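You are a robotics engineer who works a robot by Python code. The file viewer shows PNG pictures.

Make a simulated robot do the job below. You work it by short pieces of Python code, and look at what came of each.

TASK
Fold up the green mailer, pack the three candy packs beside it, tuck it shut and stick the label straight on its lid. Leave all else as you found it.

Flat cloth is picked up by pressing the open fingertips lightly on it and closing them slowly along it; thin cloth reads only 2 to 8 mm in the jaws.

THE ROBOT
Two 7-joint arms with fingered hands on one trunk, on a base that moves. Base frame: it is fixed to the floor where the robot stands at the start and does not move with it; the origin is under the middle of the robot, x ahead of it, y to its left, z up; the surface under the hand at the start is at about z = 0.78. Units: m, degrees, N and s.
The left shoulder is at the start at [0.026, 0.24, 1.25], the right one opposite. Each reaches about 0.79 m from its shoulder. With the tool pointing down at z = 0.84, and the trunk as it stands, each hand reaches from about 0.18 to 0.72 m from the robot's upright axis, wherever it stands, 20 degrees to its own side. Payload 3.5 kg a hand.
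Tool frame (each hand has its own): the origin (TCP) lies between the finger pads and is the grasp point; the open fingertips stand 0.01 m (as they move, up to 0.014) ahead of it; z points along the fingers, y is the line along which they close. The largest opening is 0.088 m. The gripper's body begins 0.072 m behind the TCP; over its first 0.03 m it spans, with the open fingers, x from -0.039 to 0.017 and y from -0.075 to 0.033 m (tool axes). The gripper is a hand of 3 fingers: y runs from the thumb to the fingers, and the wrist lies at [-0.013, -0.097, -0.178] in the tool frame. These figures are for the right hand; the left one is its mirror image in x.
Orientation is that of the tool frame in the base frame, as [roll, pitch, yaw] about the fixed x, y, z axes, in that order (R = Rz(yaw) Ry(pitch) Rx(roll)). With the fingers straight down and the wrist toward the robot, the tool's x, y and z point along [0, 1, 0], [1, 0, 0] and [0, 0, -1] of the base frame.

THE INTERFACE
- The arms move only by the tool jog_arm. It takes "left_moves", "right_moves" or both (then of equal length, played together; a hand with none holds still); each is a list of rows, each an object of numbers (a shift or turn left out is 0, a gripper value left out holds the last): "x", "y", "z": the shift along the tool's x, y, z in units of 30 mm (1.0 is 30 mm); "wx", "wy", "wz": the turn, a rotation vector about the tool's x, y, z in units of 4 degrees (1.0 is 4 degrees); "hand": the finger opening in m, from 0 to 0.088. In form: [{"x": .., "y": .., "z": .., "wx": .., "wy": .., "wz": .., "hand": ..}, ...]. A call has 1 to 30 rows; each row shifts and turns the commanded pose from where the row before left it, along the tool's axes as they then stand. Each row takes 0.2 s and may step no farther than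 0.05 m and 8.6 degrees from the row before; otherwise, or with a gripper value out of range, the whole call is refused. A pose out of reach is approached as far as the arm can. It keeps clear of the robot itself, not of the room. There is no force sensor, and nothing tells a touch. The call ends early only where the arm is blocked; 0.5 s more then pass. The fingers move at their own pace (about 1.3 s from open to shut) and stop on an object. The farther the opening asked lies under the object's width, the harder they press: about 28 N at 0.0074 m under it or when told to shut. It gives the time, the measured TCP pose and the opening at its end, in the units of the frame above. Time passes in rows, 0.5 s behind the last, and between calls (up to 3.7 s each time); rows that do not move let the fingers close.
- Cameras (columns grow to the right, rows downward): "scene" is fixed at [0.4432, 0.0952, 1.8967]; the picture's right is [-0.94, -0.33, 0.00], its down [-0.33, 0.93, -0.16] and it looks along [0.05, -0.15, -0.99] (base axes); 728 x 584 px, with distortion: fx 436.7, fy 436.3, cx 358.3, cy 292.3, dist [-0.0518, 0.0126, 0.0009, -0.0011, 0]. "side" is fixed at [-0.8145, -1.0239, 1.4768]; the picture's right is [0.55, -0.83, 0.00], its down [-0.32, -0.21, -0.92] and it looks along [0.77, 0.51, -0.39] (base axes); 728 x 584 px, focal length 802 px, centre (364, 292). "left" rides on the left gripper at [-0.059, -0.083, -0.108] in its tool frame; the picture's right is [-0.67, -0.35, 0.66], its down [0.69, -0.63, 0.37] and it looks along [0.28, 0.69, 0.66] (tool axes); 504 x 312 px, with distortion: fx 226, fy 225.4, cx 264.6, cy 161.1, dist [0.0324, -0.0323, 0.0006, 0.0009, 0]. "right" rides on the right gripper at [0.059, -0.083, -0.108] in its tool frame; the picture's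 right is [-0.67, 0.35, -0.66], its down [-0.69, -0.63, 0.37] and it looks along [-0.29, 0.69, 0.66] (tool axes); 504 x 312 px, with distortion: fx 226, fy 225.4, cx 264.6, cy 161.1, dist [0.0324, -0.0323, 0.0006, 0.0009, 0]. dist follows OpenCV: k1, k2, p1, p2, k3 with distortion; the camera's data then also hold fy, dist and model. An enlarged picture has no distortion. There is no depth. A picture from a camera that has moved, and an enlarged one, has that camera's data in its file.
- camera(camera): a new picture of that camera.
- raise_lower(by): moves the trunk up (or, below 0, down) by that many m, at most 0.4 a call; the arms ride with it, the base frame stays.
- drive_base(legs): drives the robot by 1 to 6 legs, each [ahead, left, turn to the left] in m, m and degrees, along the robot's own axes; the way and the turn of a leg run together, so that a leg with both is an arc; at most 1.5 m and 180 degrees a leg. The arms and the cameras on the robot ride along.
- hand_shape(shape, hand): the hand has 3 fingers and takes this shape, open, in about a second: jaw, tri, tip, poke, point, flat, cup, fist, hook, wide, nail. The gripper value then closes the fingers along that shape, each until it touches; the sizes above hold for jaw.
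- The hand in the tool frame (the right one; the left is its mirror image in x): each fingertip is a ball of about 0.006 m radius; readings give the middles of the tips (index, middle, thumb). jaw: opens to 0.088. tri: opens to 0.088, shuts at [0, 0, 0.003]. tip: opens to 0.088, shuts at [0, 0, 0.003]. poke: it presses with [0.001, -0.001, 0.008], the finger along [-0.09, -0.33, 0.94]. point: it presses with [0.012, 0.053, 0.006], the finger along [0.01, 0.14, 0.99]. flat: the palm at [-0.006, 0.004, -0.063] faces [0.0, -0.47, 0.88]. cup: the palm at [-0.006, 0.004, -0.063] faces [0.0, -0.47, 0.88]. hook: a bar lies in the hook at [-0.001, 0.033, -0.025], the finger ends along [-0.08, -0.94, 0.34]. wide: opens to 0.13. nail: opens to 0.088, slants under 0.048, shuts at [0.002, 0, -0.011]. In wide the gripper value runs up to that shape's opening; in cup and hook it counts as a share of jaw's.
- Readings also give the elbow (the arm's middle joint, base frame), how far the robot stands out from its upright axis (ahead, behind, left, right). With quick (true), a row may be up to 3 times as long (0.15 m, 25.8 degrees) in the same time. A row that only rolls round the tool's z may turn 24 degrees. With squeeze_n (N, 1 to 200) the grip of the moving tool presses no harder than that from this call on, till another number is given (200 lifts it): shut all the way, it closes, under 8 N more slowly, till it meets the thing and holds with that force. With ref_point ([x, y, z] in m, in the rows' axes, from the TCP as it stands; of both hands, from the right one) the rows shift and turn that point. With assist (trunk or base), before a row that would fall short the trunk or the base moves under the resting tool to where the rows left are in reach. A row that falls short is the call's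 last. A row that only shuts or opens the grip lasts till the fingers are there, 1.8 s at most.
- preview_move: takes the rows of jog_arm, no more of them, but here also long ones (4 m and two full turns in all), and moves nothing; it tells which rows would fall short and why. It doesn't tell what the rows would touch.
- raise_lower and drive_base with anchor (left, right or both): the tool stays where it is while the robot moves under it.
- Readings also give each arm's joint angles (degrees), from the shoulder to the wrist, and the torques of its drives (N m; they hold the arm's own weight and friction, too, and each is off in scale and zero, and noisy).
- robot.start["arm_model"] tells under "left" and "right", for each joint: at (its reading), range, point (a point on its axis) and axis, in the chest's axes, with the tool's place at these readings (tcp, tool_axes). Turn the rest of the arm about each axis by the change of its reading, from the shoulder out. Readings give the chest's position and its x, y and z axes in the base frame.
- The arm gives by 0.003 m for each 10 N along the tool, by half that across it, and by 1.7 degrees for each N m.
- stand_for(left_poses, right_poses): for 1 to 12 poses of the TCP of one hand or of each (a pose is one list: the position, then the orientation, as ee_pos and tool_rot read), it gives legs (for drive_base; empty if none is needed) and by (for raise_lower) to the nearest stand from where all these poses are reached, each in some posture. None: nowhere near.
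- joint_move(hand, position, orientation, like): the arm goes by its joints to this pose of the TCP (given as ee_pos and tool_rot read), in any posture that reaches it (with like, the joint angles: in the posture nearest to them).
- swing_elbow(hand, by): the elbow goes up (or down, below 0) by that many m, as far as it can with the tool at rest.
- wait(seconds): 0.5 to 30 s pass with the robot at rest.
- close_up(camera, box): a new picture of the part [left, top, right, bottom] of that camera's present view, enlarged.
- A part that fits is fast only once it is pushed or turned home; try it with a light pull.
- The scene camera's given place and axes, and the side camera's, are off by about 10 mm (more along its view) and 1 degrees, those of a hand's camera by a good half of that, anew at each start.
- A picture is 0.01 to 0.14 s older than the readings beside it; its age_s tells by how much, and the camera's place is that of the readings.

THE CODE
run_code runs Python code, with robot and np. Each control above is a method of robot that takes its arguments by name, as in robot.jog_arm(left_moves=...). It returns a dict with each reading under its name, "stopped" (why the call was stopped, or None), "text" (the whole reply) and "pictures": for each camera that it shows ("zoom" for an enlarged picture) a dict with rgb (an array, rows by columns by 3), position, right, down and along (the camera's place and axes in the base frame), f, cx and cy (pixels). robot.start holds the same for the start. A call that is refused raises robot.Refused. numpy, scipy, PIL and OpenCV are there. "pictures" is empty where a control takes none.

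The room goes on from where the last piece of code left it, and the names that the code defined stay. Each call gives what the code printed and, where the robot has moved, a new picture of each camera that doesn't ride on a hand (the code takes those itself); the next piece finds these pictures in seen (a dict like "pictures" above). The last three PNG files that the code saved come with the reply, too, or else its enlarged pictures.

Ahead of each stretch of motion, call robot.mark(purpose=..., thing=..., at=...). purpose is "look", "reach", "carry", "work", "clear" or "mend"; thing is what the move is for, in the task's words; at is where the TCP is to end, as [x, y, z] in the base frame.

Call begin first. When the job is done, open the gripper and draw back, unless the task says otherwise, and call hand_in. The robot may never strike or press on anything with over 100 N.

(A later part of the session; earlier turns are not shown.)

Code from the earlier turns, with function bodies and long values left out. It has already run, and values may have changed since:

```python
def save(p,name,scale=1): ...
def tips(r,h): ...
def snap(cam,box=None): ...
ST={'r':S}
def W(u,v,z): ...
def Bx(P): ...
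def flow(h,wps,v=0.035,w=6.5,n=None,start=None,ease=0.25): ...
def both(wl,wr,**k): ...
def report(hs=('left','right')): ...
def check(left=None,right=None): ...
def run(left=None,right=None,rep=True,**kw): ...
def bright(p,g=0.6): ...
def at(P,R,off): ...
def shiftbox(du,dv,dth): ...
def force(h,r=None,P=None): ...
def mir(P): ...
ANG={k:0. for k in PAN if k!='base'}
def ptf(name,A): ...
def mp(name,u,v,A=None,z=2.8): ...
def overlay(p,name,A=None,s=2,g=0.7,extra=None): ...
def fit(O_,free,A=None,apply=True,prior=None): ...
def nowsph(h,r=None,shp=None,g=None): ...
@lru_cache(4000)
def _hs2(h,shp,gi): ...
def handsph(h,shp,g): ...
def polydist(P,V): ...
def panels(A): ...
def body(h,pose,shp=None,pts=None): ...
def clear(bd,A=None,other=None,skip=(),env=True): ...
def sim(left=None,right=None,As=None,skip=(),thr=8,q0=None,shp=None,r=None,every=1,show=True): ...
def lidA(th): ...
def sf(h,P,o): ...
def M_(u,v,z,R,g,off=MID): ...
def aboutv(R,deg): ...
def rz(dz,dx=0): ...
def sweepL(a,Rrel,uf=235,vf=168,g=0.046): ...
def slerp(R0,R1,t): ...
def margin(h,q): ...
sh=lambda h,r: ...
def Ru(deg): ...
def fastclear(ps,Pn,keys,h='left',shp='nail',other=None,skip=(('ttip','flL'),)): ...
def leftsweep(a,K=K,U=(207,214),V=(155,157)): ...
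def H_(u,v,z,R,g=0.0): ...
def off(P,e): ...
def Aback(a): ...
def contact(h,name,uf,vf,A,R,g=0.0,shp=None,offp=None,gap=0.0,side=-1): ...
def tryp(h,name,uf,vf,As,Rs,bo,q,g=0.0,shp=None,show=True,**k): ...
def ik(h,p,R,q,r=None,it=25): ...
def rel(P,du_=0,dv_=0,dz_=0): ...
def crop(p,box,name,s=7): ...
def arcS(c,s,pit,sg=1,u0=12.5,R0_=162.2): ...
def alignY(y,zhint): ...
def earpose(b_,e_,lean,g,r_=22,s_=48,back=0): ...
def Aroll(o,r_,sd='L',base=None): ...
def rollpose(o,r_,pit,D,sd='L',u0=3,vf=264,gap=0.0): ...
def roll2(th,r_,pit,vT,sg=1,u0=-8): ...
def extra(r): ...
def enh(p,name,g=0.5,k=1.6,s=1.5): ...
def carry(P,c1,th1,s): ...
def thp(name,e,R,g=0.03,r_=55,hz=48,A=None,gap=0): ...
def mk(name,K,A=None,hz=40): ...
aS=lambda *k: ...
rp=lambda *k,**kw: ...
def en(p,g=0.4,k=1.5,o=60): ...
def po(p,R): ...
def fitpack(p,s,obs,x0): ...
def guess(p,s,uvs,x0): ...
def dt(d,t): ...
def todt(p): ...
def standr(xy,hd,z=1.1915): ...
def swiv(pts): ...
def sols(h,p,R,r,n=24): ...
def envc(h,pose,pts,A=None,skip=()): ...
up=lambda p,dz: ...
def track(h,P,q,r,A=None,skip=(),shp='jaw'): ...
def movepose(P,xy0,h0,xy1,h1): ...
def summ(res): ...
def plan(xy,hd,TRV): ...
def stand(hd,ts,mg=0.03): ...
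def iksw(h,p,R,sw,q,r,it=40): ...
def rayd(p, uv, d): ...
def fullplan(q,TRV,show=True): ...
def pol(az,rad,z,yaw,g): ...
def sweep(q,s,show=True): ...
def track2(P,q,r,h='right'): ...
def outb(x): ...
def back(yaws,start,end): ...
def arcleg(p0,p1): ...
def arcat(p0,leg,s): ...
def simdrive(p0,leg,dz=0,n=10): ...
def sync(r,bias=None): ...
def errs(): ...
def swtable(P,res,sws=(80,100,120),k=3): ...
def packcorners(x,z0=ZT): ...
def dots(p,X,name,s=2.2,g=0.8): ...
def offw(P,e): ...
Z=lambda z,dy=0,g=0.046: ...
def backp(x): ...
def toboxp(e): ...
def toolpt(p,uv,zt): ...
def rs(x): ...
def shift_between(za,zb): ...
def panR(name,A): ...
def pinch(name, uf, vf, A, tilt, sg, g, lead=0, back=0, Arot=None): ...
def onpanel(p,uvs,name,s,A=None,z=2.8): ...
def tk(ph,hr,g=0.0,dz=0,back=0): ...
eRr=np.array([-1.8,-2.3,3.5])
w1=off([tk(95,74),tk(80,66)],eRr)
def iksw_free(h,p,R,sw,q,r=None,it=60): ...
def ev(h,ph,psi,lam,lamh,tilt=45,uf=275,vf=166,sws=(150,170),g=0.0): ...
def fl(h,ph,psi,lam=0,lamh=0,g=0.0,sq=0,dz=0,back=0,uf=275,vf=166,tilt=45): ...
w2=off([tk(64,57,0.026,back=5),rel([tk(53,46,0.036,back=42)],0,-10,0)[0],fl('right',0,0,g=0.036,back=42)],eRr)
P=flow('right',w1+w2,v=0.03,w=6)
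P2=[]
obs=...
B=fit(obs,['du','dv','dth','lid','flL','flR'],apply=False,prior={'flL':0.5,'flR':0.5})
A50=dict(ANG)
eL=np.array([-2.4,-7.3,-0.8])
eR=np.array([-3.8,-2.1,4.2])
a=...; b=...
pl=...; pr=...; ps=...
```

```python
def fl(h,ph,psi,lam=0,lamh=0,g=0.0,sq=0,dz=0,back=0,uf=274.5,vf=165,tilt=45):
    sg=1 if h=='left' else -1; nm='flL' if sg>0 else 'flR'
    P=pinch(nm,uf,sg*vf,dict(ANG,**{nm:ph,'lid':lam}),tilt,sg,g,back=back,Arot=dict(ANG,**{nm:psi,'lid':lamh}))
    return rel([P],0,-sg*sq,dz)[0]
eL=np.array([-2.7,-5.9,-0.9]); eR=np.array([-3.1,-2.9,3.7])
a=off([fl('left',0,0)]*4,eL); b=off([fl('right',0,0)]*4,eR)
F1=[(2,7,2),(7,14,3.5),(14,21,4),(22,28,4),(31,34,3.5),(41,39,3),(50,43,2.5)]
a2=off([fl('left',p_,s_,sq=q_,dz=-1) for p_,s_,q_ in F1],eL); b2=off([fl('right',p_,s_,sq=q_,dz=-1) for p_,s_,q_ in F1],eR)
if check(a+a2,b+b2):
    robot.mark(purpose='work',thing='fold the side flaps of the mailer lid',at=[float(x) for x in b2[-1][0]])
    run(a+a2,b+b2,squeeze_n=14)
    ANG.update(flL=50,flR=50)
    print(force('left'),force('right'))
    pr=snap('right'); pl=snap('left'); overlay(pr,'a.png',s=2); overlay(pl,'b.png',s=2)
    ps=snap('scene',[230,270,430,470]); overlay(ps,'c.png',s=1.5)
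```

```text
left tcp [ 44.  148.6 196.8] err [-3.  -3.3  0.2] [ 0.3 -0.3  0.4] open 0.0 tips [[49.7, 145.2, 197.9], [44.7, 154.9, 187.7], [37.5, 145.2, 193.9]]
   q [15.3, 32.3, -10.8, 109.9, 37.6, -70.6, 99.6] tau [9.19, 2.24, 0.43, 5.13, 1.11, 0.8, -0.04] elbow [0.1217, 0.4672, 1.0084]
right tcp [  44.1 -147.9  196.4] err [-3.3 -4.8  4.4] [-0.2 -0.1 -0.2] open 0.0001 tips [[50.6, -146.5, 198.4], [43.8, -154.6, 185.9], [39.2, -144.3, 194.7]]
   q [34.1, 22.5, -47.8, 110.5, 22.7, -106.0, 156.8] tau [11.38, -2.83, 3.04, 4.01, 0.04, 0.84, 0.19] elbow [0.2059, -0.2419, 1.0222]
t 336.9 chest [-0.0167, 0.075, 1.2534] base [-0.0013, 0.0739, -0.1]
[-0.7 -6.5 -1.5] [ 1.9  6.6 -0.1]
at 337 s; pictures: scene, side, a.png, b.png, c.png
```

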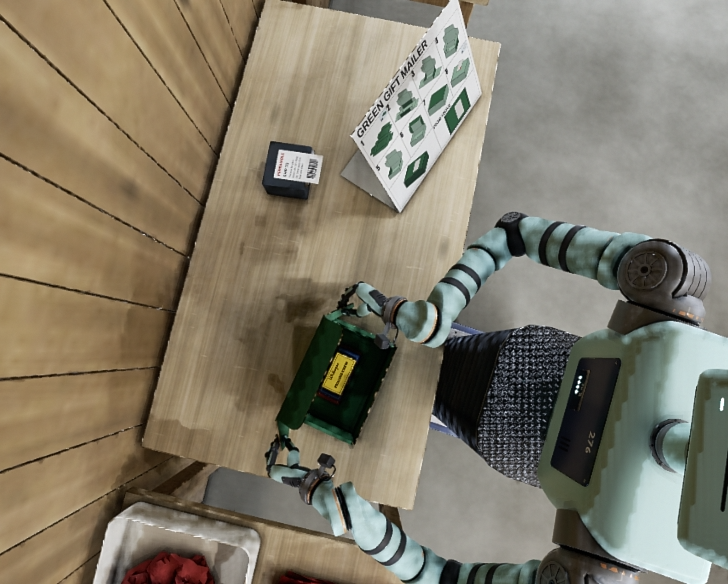

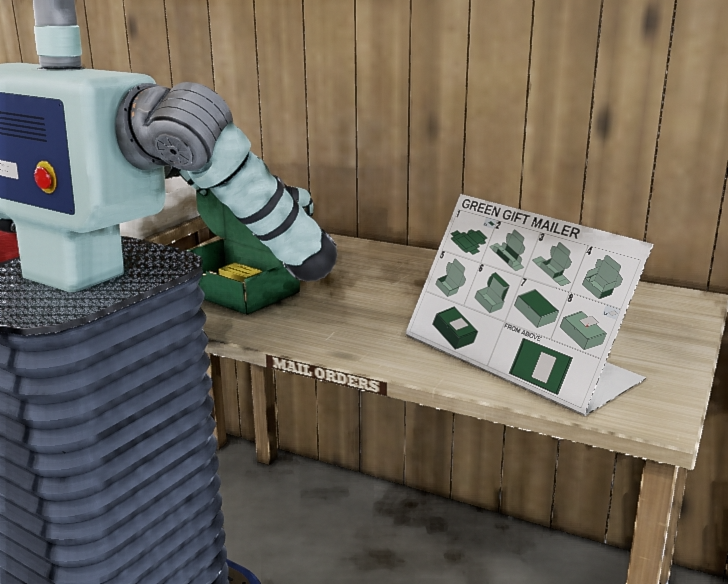

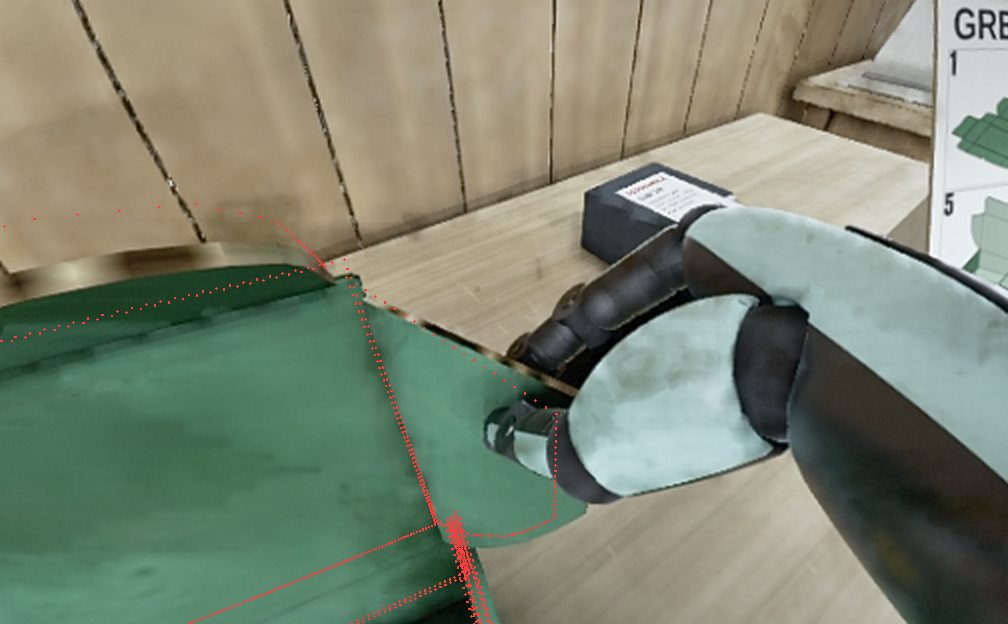

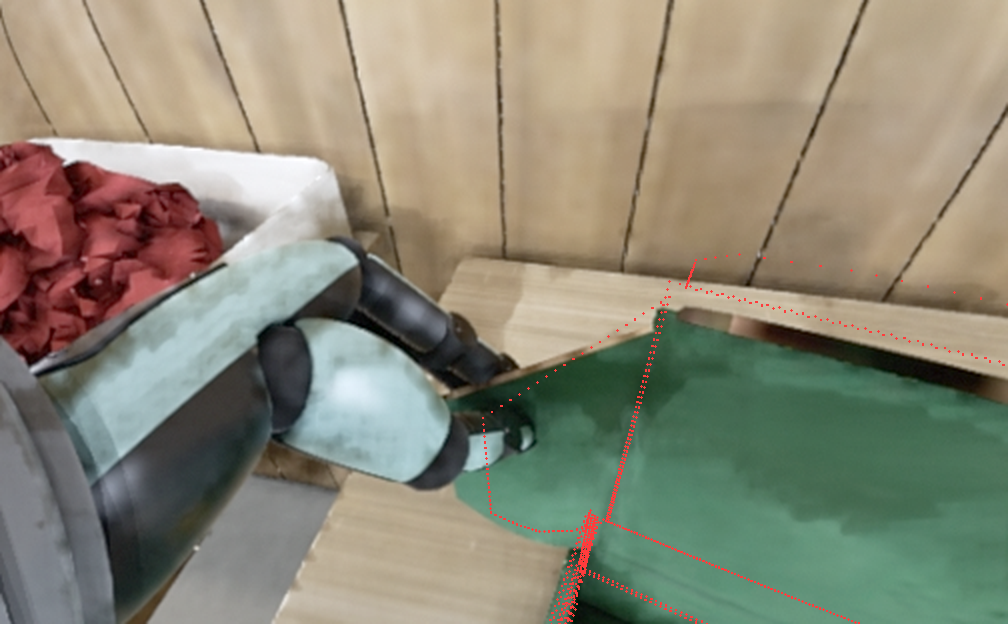

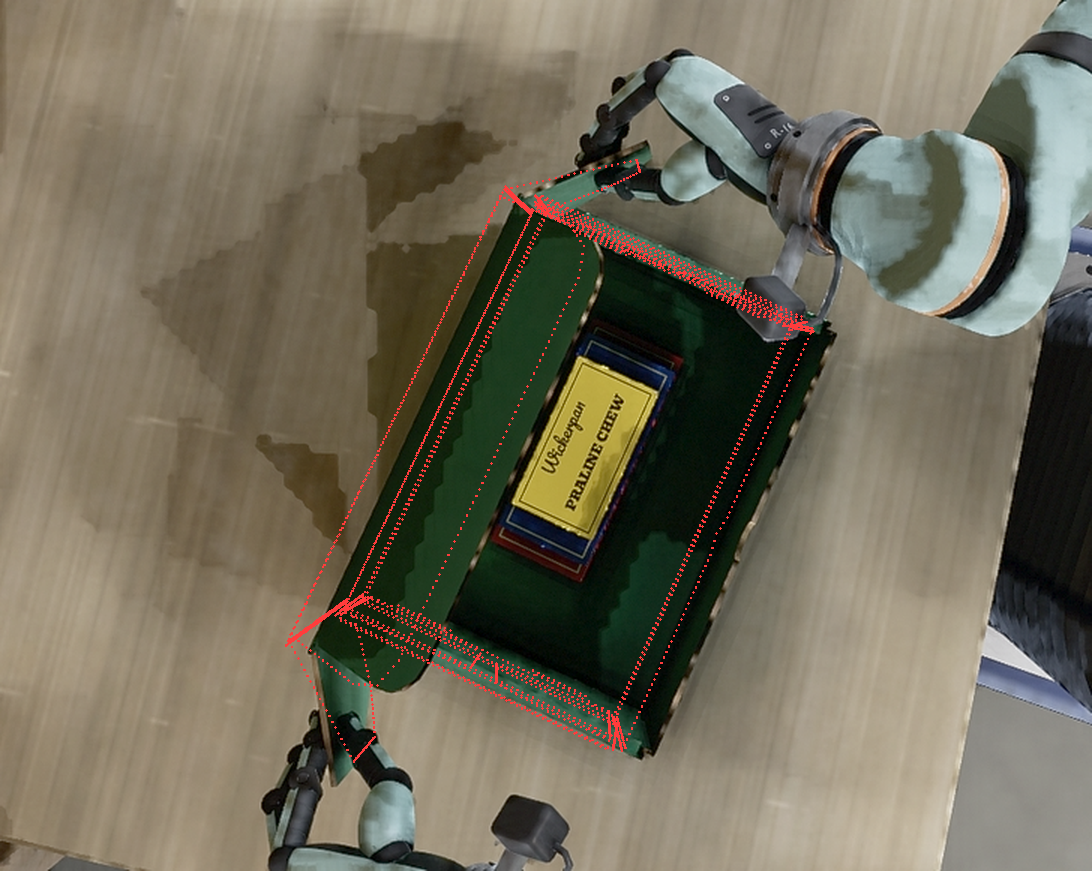

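```python
obs=[(pr,2,(363,303),('flR',311,-116)),(pr,2,(587,511),('flR',227,-180.6)),(pr,2,(455,545),('flR',161,-126)),
(pl,2,(657,331),('flL',311,116)),(pl,2,(456,495),('flL',227,180.6)),(pl,2,(447,402),('flL',287,180.2)),(pl,2,(586,547),('flL',161,126)),
(ps,1.5,(646,145),('flR',287,-180.2,1.4)),(ps,1.5,(333,783),('flL',287,180.2,1.4)),(ps,1.5,(648,756),('front',-157,123.7,1.4)),(ps,1.5,(833,335),('front',-157,-123.7,1.4)),
(ps,1.5,(311,650),('lid',317,116,0))]
B=fit(obs,['du','dv','dth','lid','flL','flR'],apply=False)
overlay(pr,'a.png',B,s=2); overlay(pl,'b.png',B,s=2); overlay(ps,'c.png',B,s=1.5)
def tiploc(h,nm,A):
    Rp,t=ptf(nm,A); return np.round((Bx(tips(ST['r'],h))-t)@Rp,1).tolist()
print(tiploc('left','flL',B),tiploc('right','flR',B))
```

```text
{'du': (-11.9, 0.3), 'dv': (-1.9, 0.2), 'dth': (0.7, 0.1), 'lid': (0.9, 0.2), 'flL': (30.0, 0.4), 'flR': (39.3, 0.5)} res mm [2.0, 2.0, 3.2, 1.7, 3.0, 0.5, 2.1, 2.4, 2.1, 0.7, 1.6, 2.4]
[[277.6, 151.2, 1.5], [267.4, 162.1, 1.0], [273.7, 157.3, 12.1]] [[278.1, -151.5, -1.5], [265.7, -162.1, -1.2], [274.5, -156.9, 8.7]]
at 337 s; pictures: a.png, b.png, c.png
```

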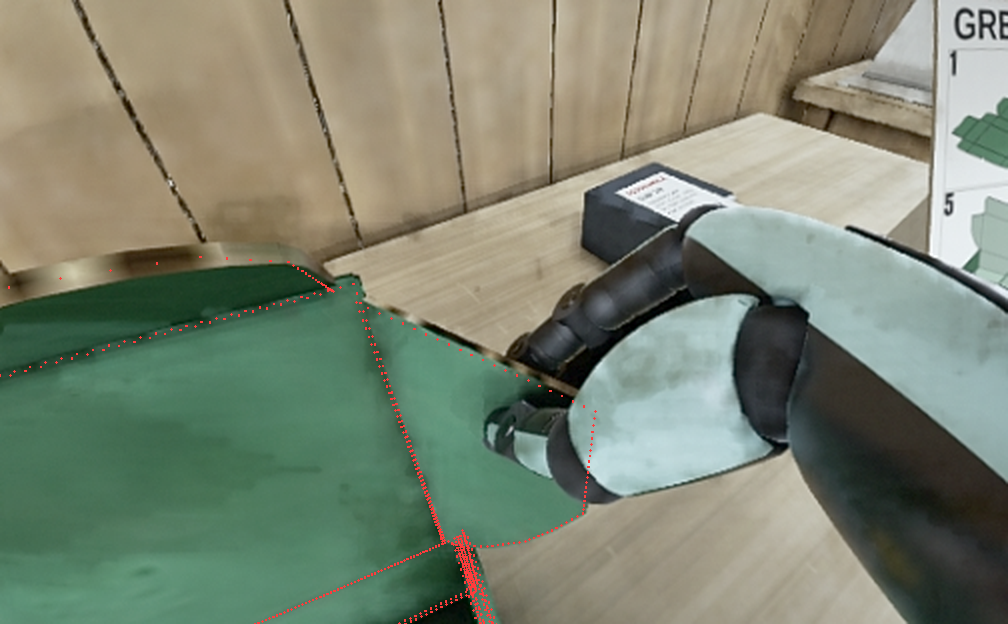

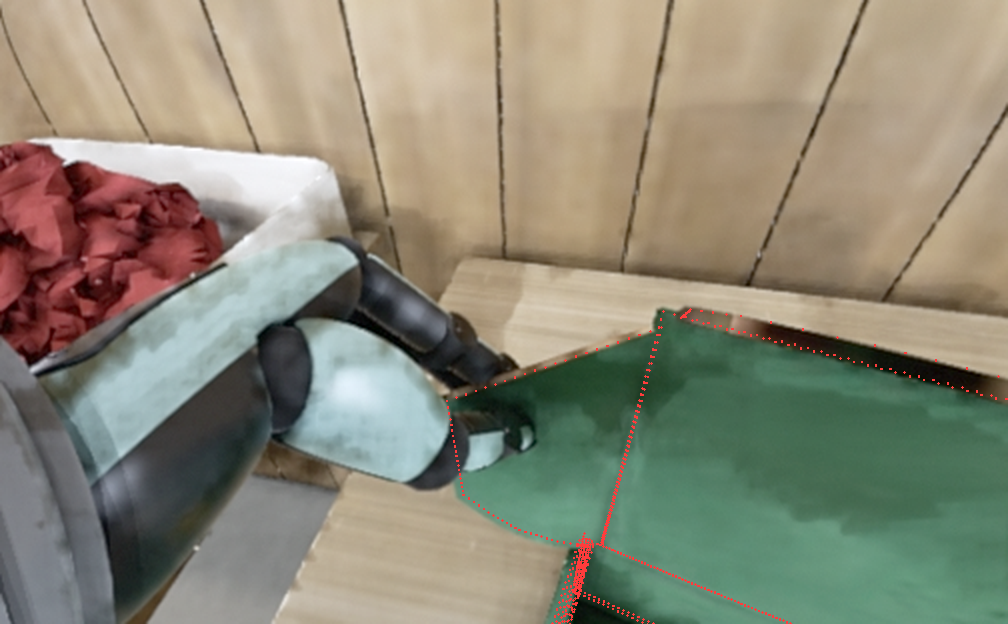

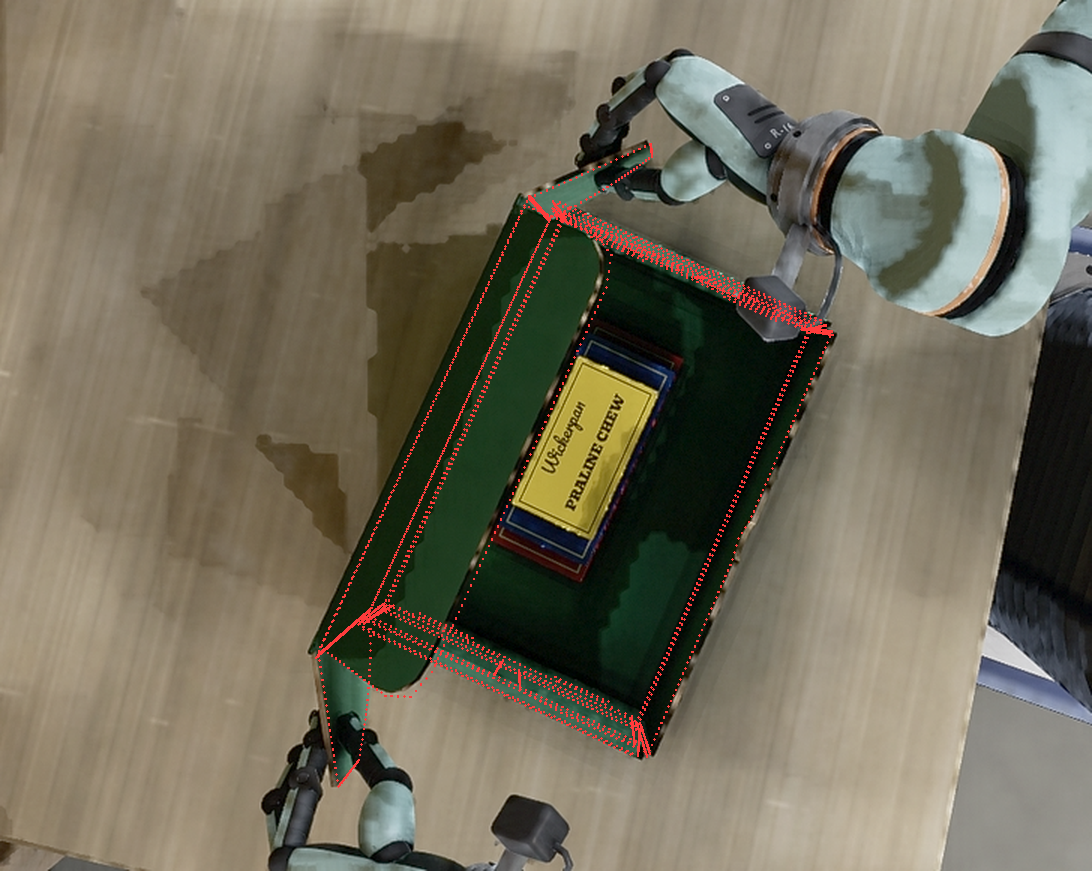

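```python
shiftbox(-12.5,-1.9,0.7); ANG.update(lid=0.8,flL=33,flR=41); A50=dict(ANG)
report()
for ph,psi,lam,lamh in[(70,50,0,0),(85,55,0,0),(96,55,0,0),(96,62,0,0),(96,70,0,0),(96,55,25,8),(96,55,42,14),(96,62,42,14),(96,55,42,20)]:
    print((ph,psi,lam,lamh),'R',ev('right',ph,psi,lam,lamh,uf=274,vf=157))
for ph,psi,lam,lamh in[(96,70,0,0),(96,76,0,0),(96,70,25,12),(96,70,42,20),(96,70,55,30)]:
    print((ph,psi,lam,lamh),'L',ev('left',ph,psi,lam,lamh,uf=274,vf=157))
n,Pp,rs=handsph('right','jaw',0.0)
for k in np.unique(n): print(k,np.round(Pp[n==k]*1000).astype(int).tolist(),np.round(rs[n==k]*1000,1).tolist())
```

```text
left tcp [ 58.3 149.8 196.8] err [-3.1 -3.3  0.2] [ 0.3 -0.3  0.4] open 0.0 tips [[64.0, 146.4, 197.9], [59.1, 156.1, 187.7], [51.8, 146.4, 193.9]]
   q [15.3, 32.3, -10.8, 109.9, 37.6, -70.6, 99.6] tau [9.19, 2.24, 0.43, 5.13, 1.11, 0.8, -0.04] elbow [0.1217, 0.4672, 1.0084]
right tcp [  54.8 -146.7  196.4] err [-3.4 -4.8  4.4] [-0.2 -0.1 -0.2] open 0.0001 tips [[61.3, -145.3, 198.4], [54.4, -153.3, 185.9], [49.9, -143.0, 194.7]]
   q [34.1, 22.5, -47.8, 110.5, 22.7, -106.0, 156.8] tau [11.38, -2.83, 3.04, 4.01, 0.04, 0.84, 0.19] elbow [0.2059, -0.2419, 1.0222]
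t 336.9 chest [-0.0167, 0.075, 1.2534] base [-0.0013, 0.0739, -0.1]
(70, 50, 0, 0) R  sw150:[11, 15, -112, 157] sw170:[-1, -1, -102, 136] thumb/flR:-2 index/lid:32 index/tuck:47
(85, 55, 0, 0) R  sw150:[9, 16, -120, 165] sw170:[-3, -3, -107, 145] thumb/flR:-5 index/lid:30 index/tuck:44
(96, 55, 0, 0) R  sw150:[8, 16, -120, 166] sw170:[-4, -3, -108, 146] thumb/flR:-9 index/lid:28 index/tuck:41
(96, 62, 0, 0) R  sw150:[5, 19, -129, 176] sw170:[-6, -4, -115, 155] thumb/flR:-7 index/lid:29 index/tuck:42
(96, 70, 0, 0) R  sw150:[2, 25, -139, 189] sw170:[-9, -2, -124, 166] thumb/flR:-4 index/lid:31 thumb/tuck:42
(96, 55, 25, 8) R  sw150:[10, 2, -117, 174] sw170:[0, -17, -101, 154] thumb/flR:-8 thumb/tuck:22 index/lid:26
(96, 55, 42, 14) R  sw150:[11, -8, -114, 181] sw170:[3, -28, -96, 162] thumb/flR:-8 thumb/tuck:10 index/lid:25
(96, 62, 42, 14) R  sw150:[8, -3, -124, 191] sw170:[0, -26, -105, 172] thumb/flR:-6 thumb/tuck:7 index/lid:26
(96, 55, 42, 20) R  sw150:[11, -17, -111, 184] sw170:[4, -37, -92, 167] thumb/flR:-8 thumb/tuck:17 index/lid:26
(96, 70, 0, 0) L  sw150:[22, 15, -102, 143] sw170:[7, 4, -94, 123] thumb/flL:-4 index/lid:31 thumb/tuck:42
(96, 76, 0, 0) L  sw150:[21, 15, -110, 151] sw170:[6, 1, -100, 131] thumb/flL:-2 index/lid:32 thumb/tuck:40
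(96, 70, 25, 12) L  sw150:[25, -9, -83, 149] sw170:[10, -16, -71, 129] thumb/flL:-4 thumb/tuck:24 index/lid:29
(96, 70, 42, 20) L  sw150:[26, -29, -71, 161] sw170:[11, -35, -55, 142] thumb/flL:-4 thumb/tuck:12 index/lid:28
(96, 70, 55, 30) L  sw150:[25, -52, -64, 181] sw170:[12, -65, -45, 169] thumb/flL:-4 thumb/tuck:8 middle/topL:22
cam [[60, -87, -116], [54, -84, -118], [47, -82, -119], [41, -79, -121], [35, -76, -123], [29, -73, -125], [22, -71, -126], [16, -68, -128]] [17.0, 15.8, 14.6, 13.4, 12.1, 10.9, 9.7, 8.5]
index [[5, 9, -4], [5, 12, -11], [5, 16, -20], [5, 19, -29], [5, 21, -37], [5, 23, -46], [5, 25, -54], [5, 27, -62]] [6.5, 7.5, 7.8, 8.0, 8.2, 8.5, 8.8, 9.0]
itip [[5, 6, 3]] [6.5]
middle [[-9, 10, -4], [-9, 12, -10], [-11, 16, -19], [-13, 20, -28], [-14, 21, -37], [-14, 23, -45], [-15, 25, -54], [-15, 27, -62]] [6.5, 7.5, 7.8, 8.0, 8.2, 8.5, 8.8, 9.0]
mtip [[-9, 7, 4]] [6.5]
palm [[5, 20, -66], [5, 13, -71], [4, 6, -75], [4, -2, -80], [4, -9, -85], [3, -16, -89], [3, -23, -94], [3, -31, -99], [2, -38, -103], [2, -45, -108], [-12, 20, -66], [-12, 13, -71], [-13, 6, -75], [-13, -2, -80], [-13, -9, -85], [-14, -16, -89], [-14, -23, -94], [-14, -31, -99], [-15, -38, -103], [-15, -45, -108]] [12.0, 12.2, 12.4, 12.7, 12.9, 13.1, 13.3, 13.6, 13.8, 14.0, 12.0, 12.2, 12.4, 12.7, 12.9, 13.1, 13.3, 13.6, 13.8, 14.0]
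ring [[15, -49, -119], [10, -37, -129], [-3, -30, -135], [-19, -30, -135], [-32, -37, -129], [-37, -49, -119], [-32, -61, -109], [-19, -68, -103], [-3, -68, -103], [10, -61, -109]] [13.0, 13.0, 13.0, 13.0, 13.0, 13.0, 13.0, 13.0, 13.0, 13.0]
thumb [[0, -9, -6], [0, -12, -16], [0, -15, -22], [0, -18, -29], [0, -21, -36], [0, -24, -42], [0, -24, -50], [1, -23, -57], [2, -22, -64], [2, -22, -72]] [6.5, 8.0, 8.4, 8.8, 9.1, 9.5, 10.6, 11.8, 12.9, 14.0]
ttip [[0, -6, 3]] [6.5]
wrist [[-13, -75, -152], [-13, -97, -178]] [36.0, 46.0]
at 337 s; pictures: none, as the robot has not moved
```

```python
def fp(h,ph,psi,lam=0,lamh=0,g=0.016,uf=278,vf=150,zz=-5.0,sq=0,dz=0):
    sg=1 if h=='left' else -1; nm='flL' if sg>0 else 'flR'
    R=fl(h,ph,psi,lam,lamh)[1]; X=W(*(mp(nm,uf,sg*vf,dict(ANG,**{nm:ph,'lid':lam}),z=zz)+[0,-sg*sq,dz]))
    return (at(X,R,np.array([-sg*0.005,0.006+g/2,0.003])),R,g)
print(np.round(Bx(fp('right',41,43,g=0,vf=151.5,zz=-4)[0]),1),np.round(Bx(fl('right',41,43,uf=274,vf=157)[0]),1),np.round(Bx(fl('left',33,43,uf=274,vf=157)[0]),1))
eL=np.array([-2.9,-5.9,-0.6]); eR=np.array([-3.0,-2.4,3.7])
PH=[46,57,68,79,89,97,102]
a=off([fl('left',p_,s_,uf=274,vf=157,sq=2.3,dz=-1) for p_,s_ in zip(PH,[49,55,61,66,70,73,74])],eL)
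b=off([fl('right',50,46,uf=274,vf=157,sq=2.3,dz=-1),fl('right',60,49,uf=274,vf=157,sq=2.3,dz=-1),fl('right',70,51,uf=274,vf=157,sq=2.3,dz=-1)]+[fp('right',p_,s_,vf=v_,sq=1.6,dz=-1) for p_,s_,v_ in zip([80,89,97,102],[53,54,55,55],[151,150,150,150])],eR)
for x,y in zip(a,b): print(np.round(Bx(x[0])+eL,1),np.round(Bx(y[0])+eR,1))
sim(off(a,-eL),off(b,-eR),[dict(ANG,flL=p_,flR=p_) for p_ in PH],skip=[('l','*','flL')],thr=25); print(check(a,b))
```

```text
[  55.4 -146.4  197.2] [  55.  -148.   196.1] [ 59.6 151.4 196. ]
[ 52.3 143.1 195.1] [  50.4 -141.   195.1]
[ 47.3 136.8 195.1] [  46.3 -135.1  195.2]
[ 43.6 129.7 195.2] [  43.2 -128.6  195.2]
[ 41.3 122.1 195.2] [  36.6 -119.   196.4]
[ 40.5 114.9 195.2] [  36.2 -113.4  196.4]
[ 40.8 109.1 195.2] [  35.7 -108.4  196.4]
[ 41.4 105.6 195.2] [  35.6 -105.4  196.4]
0  R itip/flR:-5
1  R itip/flR:-5
2  R itip/flR:-6 itip/lid:25
3  R itip/flR:-3
4  R itip/flR:-3 itip/lid:25
5  R itip/flR:-3 itip/lid:25
6  L itip/lid:25 R thumb/flR:-3 itip/lid:25
{'left': [15.0, 6.0, -15.0, 113.0, 1.0, -98.0, 129.0], 'right': [33.0, 6.0, -48.0, 102.0, 16.0, -121.0, 167.0]}
True
at 337 s; pictures: scene, side
```

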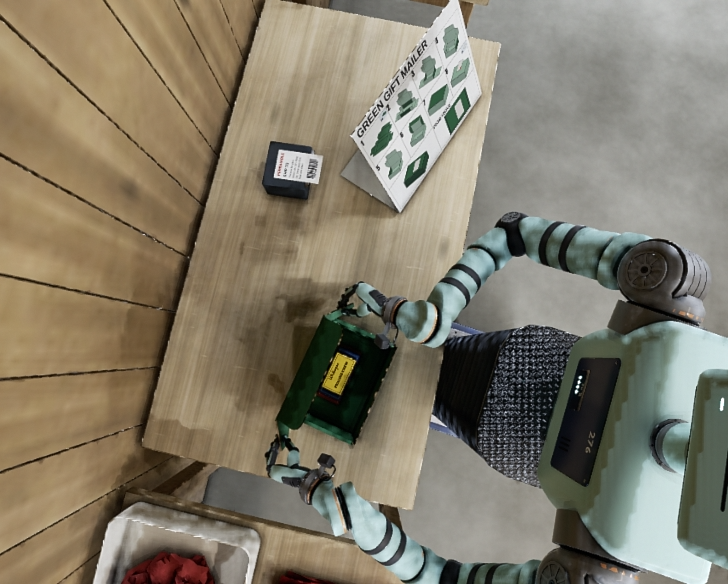

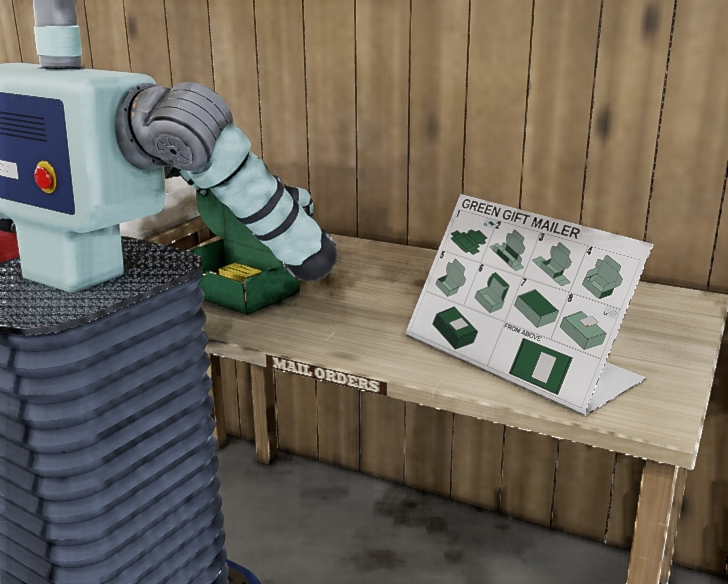

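```python
b=off([fl('right',50,46,uf=274,vf=157,sq=2.3,dz=-1),fl('right',60,49,uf=274,vf=157,sq=2.3,dz=-1),fl('right',70,51,uf=274,vf=157,sq=2.3,dz=-1)]+[fp('right',p_,s_,g=g_,vf=v_,sq=1.6,dz=-1) for p_,s_,v_,g_ in zip([80,89,97,102],[53,54,55,55],[151,150,150,150],[0.012,0.022,0.022,0.022])],eR)
robot.mark(purpose='work',thing='fold the side flaps of the mailer lid',at=[float(x) for x in b[-1][0]])
run(a,b)
ANG.update(flL=100,flR=100)
print(force('left'),force('right'))
pr=snap('right'); pl=snap('left'); overlay(pr,'a.png',s=2); overlay(pl,'b.png',s=2)
ps=snap('scene',[240,270,440,470]); overlay(ps,'c.png',s=1.5)
```

```text
left tcp [ 40.7 109.1 197. ] err [-3.6 -2.4  1.2] [ 0.2 -0.2  0.7] open 0.0 tips [[47.4, 111.2, 198.0], [35.3, 111.7, 189.2], [42.8, 99.9, 198.5]]
   q [15.9, 9.4, -18.0, 113.5, 3.9, -101.5, 134.6] tau [8.29, -1.69, -1.13, 4.27, 0.94, 0.74, -0.2] elbow [0.1237, 0.3494, 0.9653]
right tcp [  32.5 -104.2  196.1] err [-4.4 -3.7  3.4] [-0.  -0.3 -0.1] open 0.0269 tips [[47.7, -119.1, 197.9], [39.0, -122.0, 187.0], [22.4, -86.6, 195.2]]
   q [30.7, 4.4, -46.0, 103.0, 11.6, -119.4, 162.9] tau [10.0, -4.1, 1.79, 3.91, -0.1, 0.23, 0.05] elbow [0.1845, -0.1538, 0.9954]
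t 338.9 chest [-0.0165, 0.0751, 1.2533] base [-0.0013, 0.0739, -0.1]
[-0.7 -5.8 -2.4] [-0.2  2.8  0.2]
at 339 s; pictures: scene, side, a.png, b.png, c.png
```

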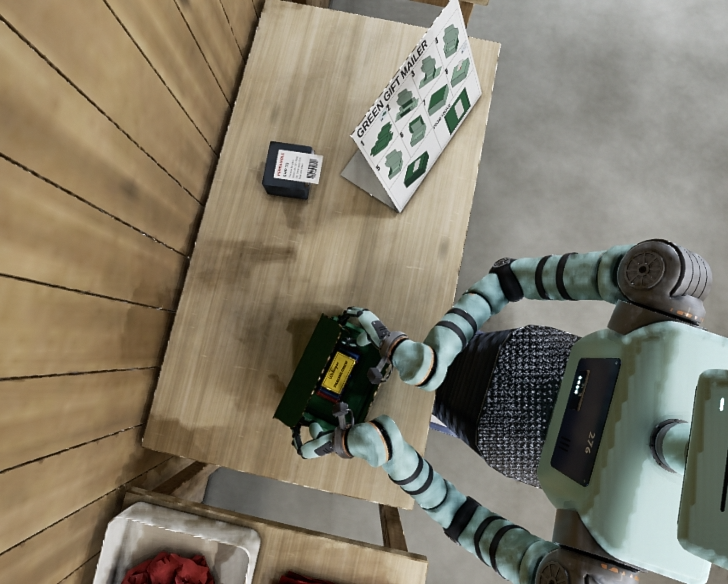

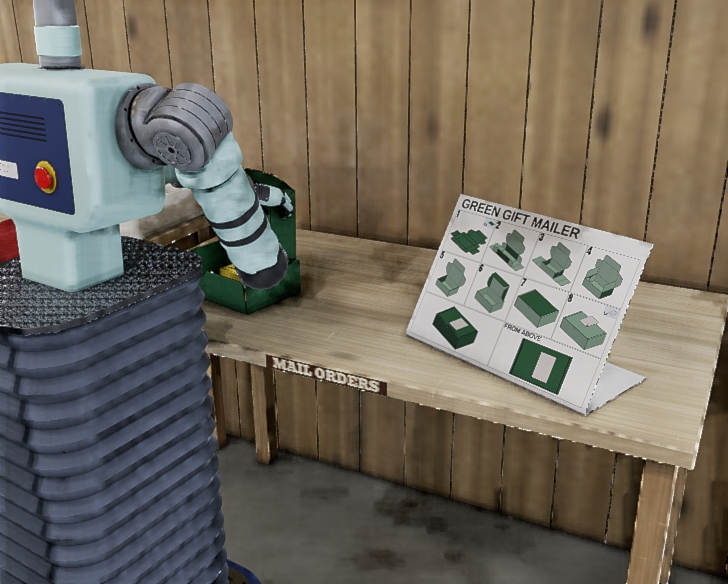

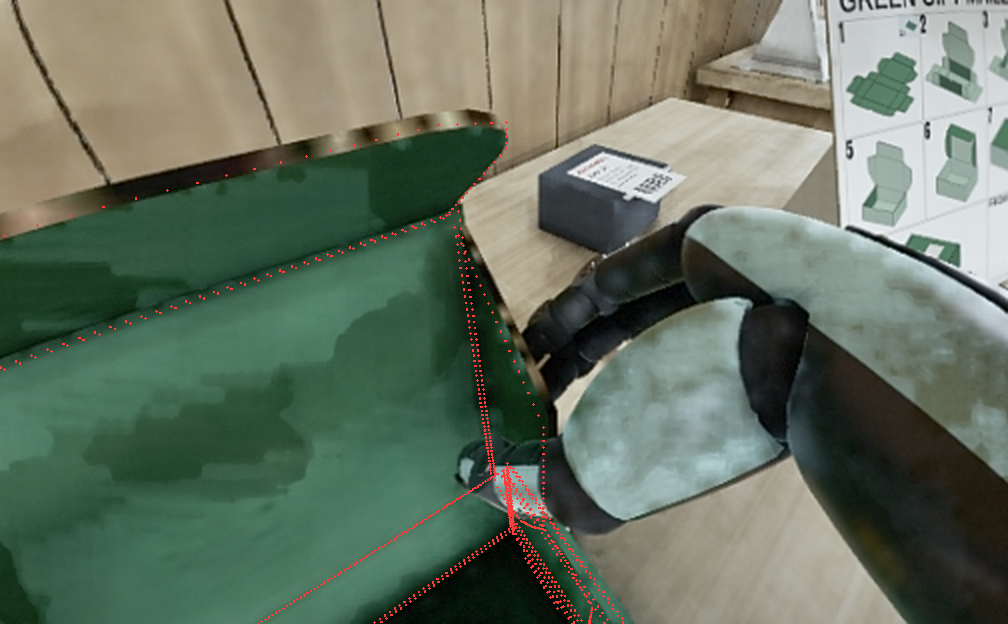

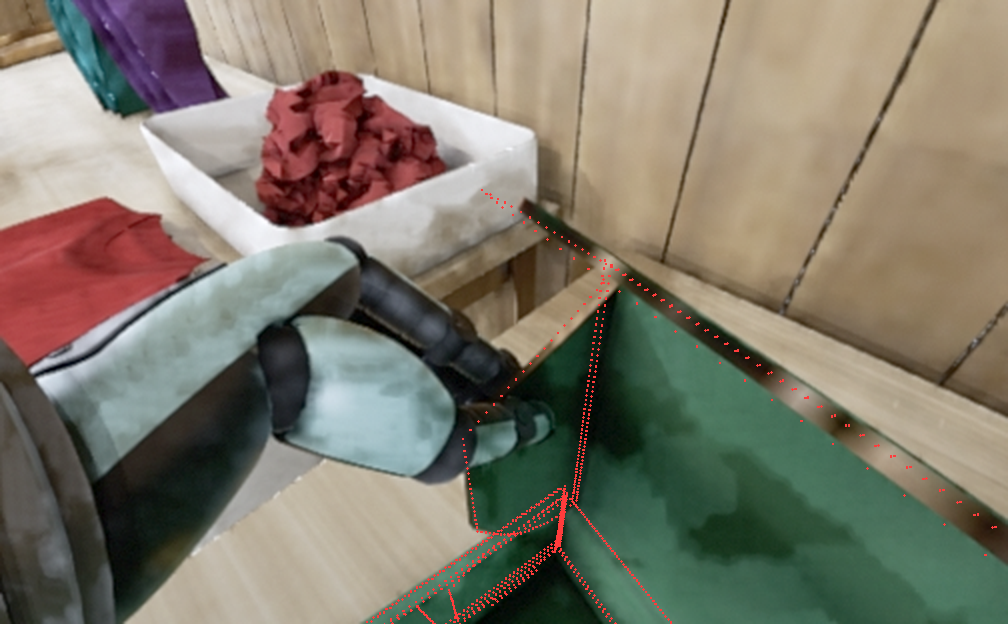

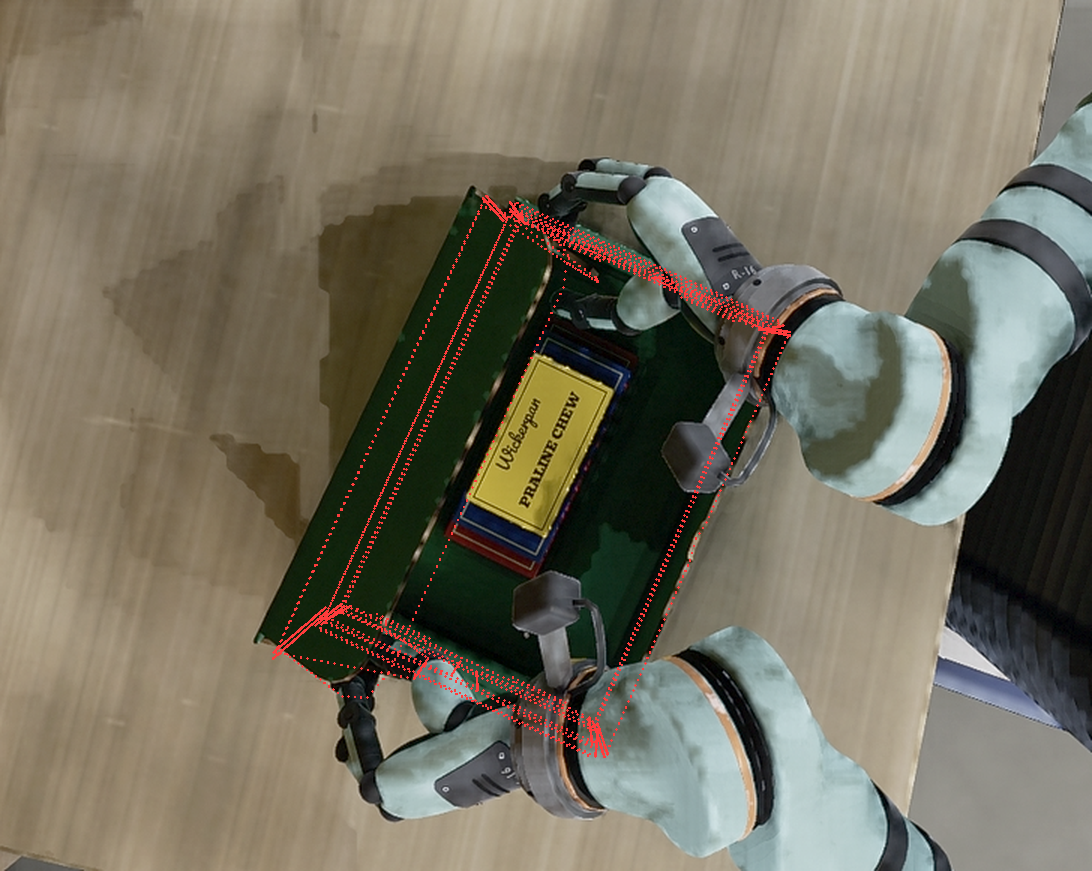

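```python
zr=snap('right',[190,90,350,312]); zl=snap('left',[190,110,350,312])
save(bright(zr,0.55),'a.png',2); save(bright(zl,0.55),'b.png',2); print(zr['rgb'].shape,zl['rgb'].shape)
zs=snap('side',[215,160,325,325]); save(bright(zs,0.6),'c.png',1.6); print(zs['rgb'].shape)
```

```text
(313, 504, 3) (313, 504, 3)
(584, 728, 3)
at 339 s; pictures: a.png, b.png, c.png
```

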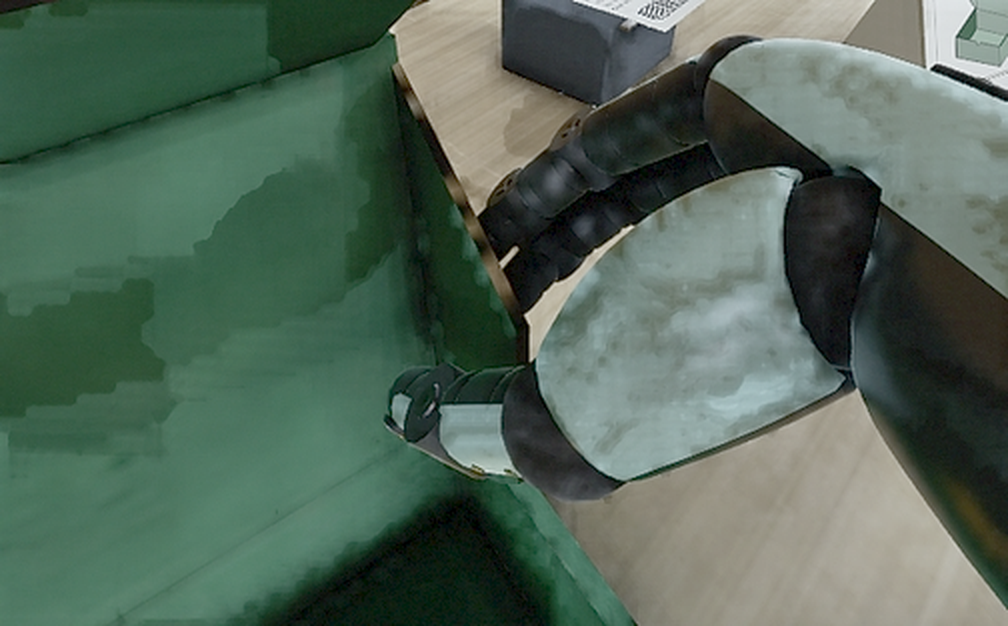

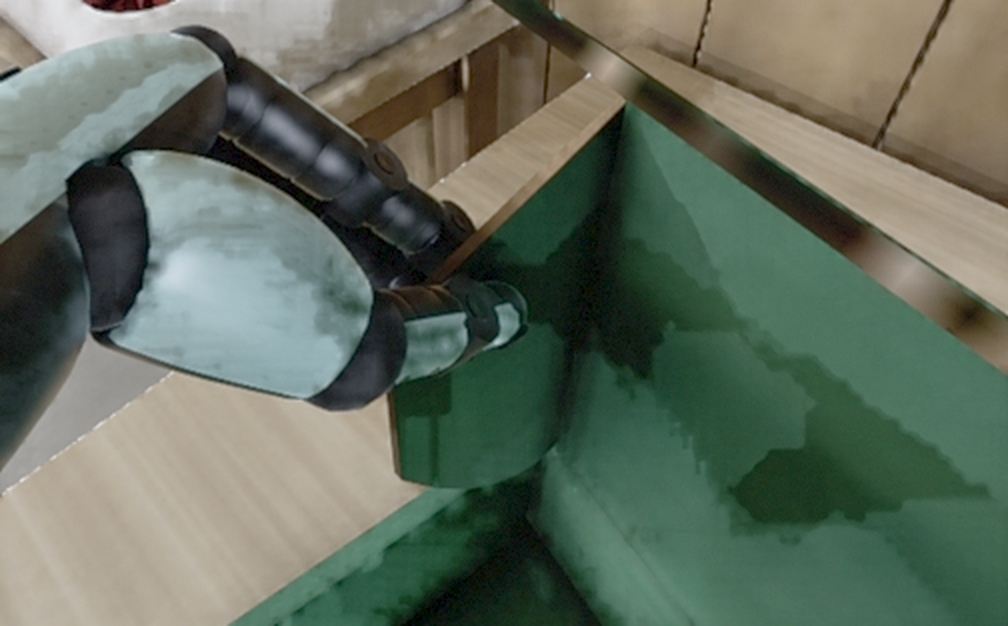

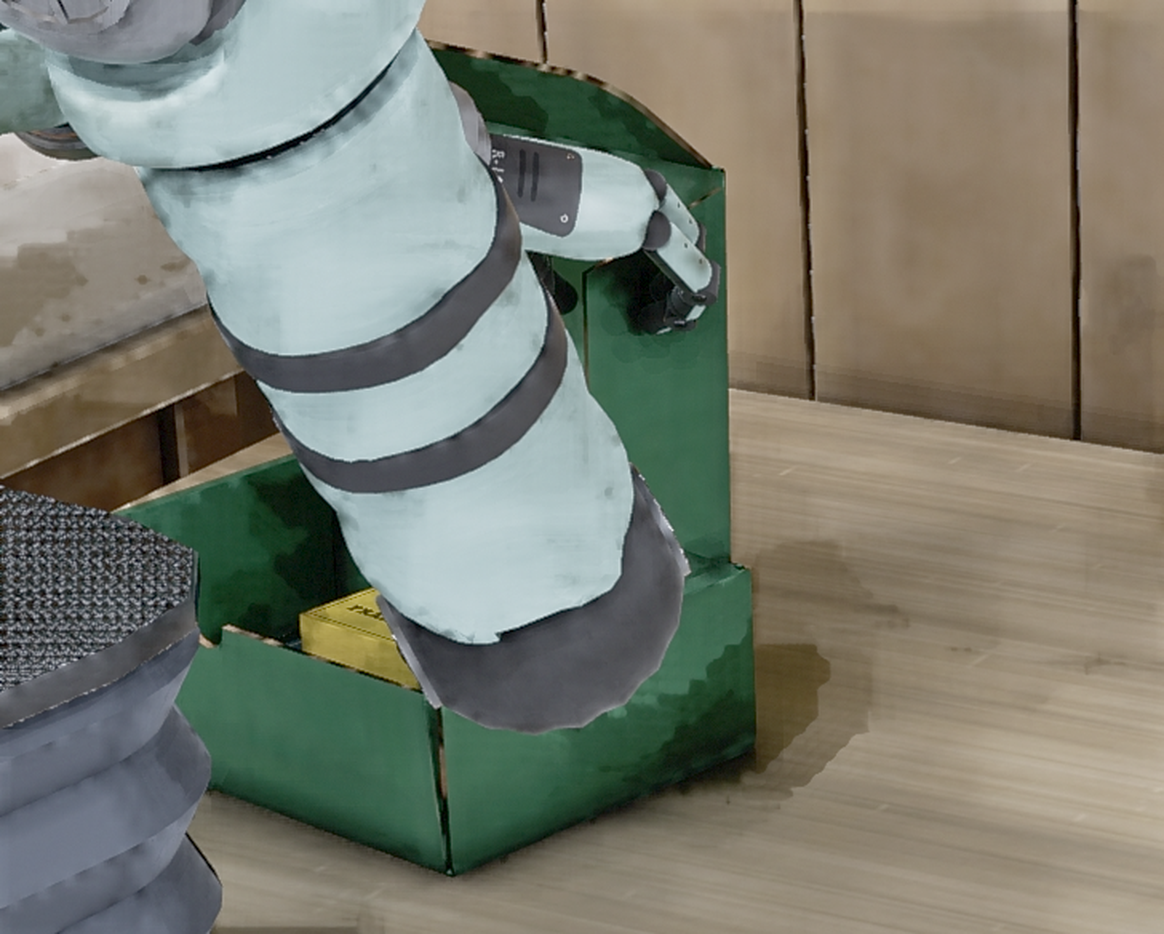

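```python
obs=[(zr,2,(518,331),('flR',287,-180.2)),(zr,2,(394,70),('flR',311,-116)),(zr,2,(388,37),('lid',317,-113)),
(zl,2,(624,107),('flL',311,116)),(zl,2,(400,476),('flL',227,180.6)),(zl,2,(552,448),('lid',158,116)),
(ps,1.5,(474,188),('lid',317,-116,0)),(ps,1.5,(255,640),('lid',317,116,0)),(pr,2,(514,531),('base',80,-118)),(pl,2,(560,541),('base',80,118))]
B=fit(obs,['du','dv','dth','lid','flL','flR'],apply=False)
overlay(zr,'a.png',B,s=2,g=0.55); overlay(zl,'b.png',B,s=2,g=0.55); overlay(ps,'c.png',B,s=1.5)
print(tiploc('left','flL',B),tiploc('right','flR',B))
```

```text
{'du': (-1.2, 0.3), 'dv': (-0.9, 0.3), 'dth': (-0.6, 0.1), 'lid': (-0.7, 0.2), 'flL': (97.4, 0.5), 'flR': (98.4, 0.6)} res mm [0.2, 2.7, 2.2, 5.2, 2.4, 4.0, 2.2, 4.6, 3.7, 11.3]
[[276.8, 153.1, -0.0], [267.7, 164.9, -1.9], [277.2, 159.1, 10.6]] [[276.8, -149.7, -5.2], [265.7, -157.6, -9.4], [273.5, -179.7, 23.0]]
at 339 s; pictures: a.png, b.png, c.png
```

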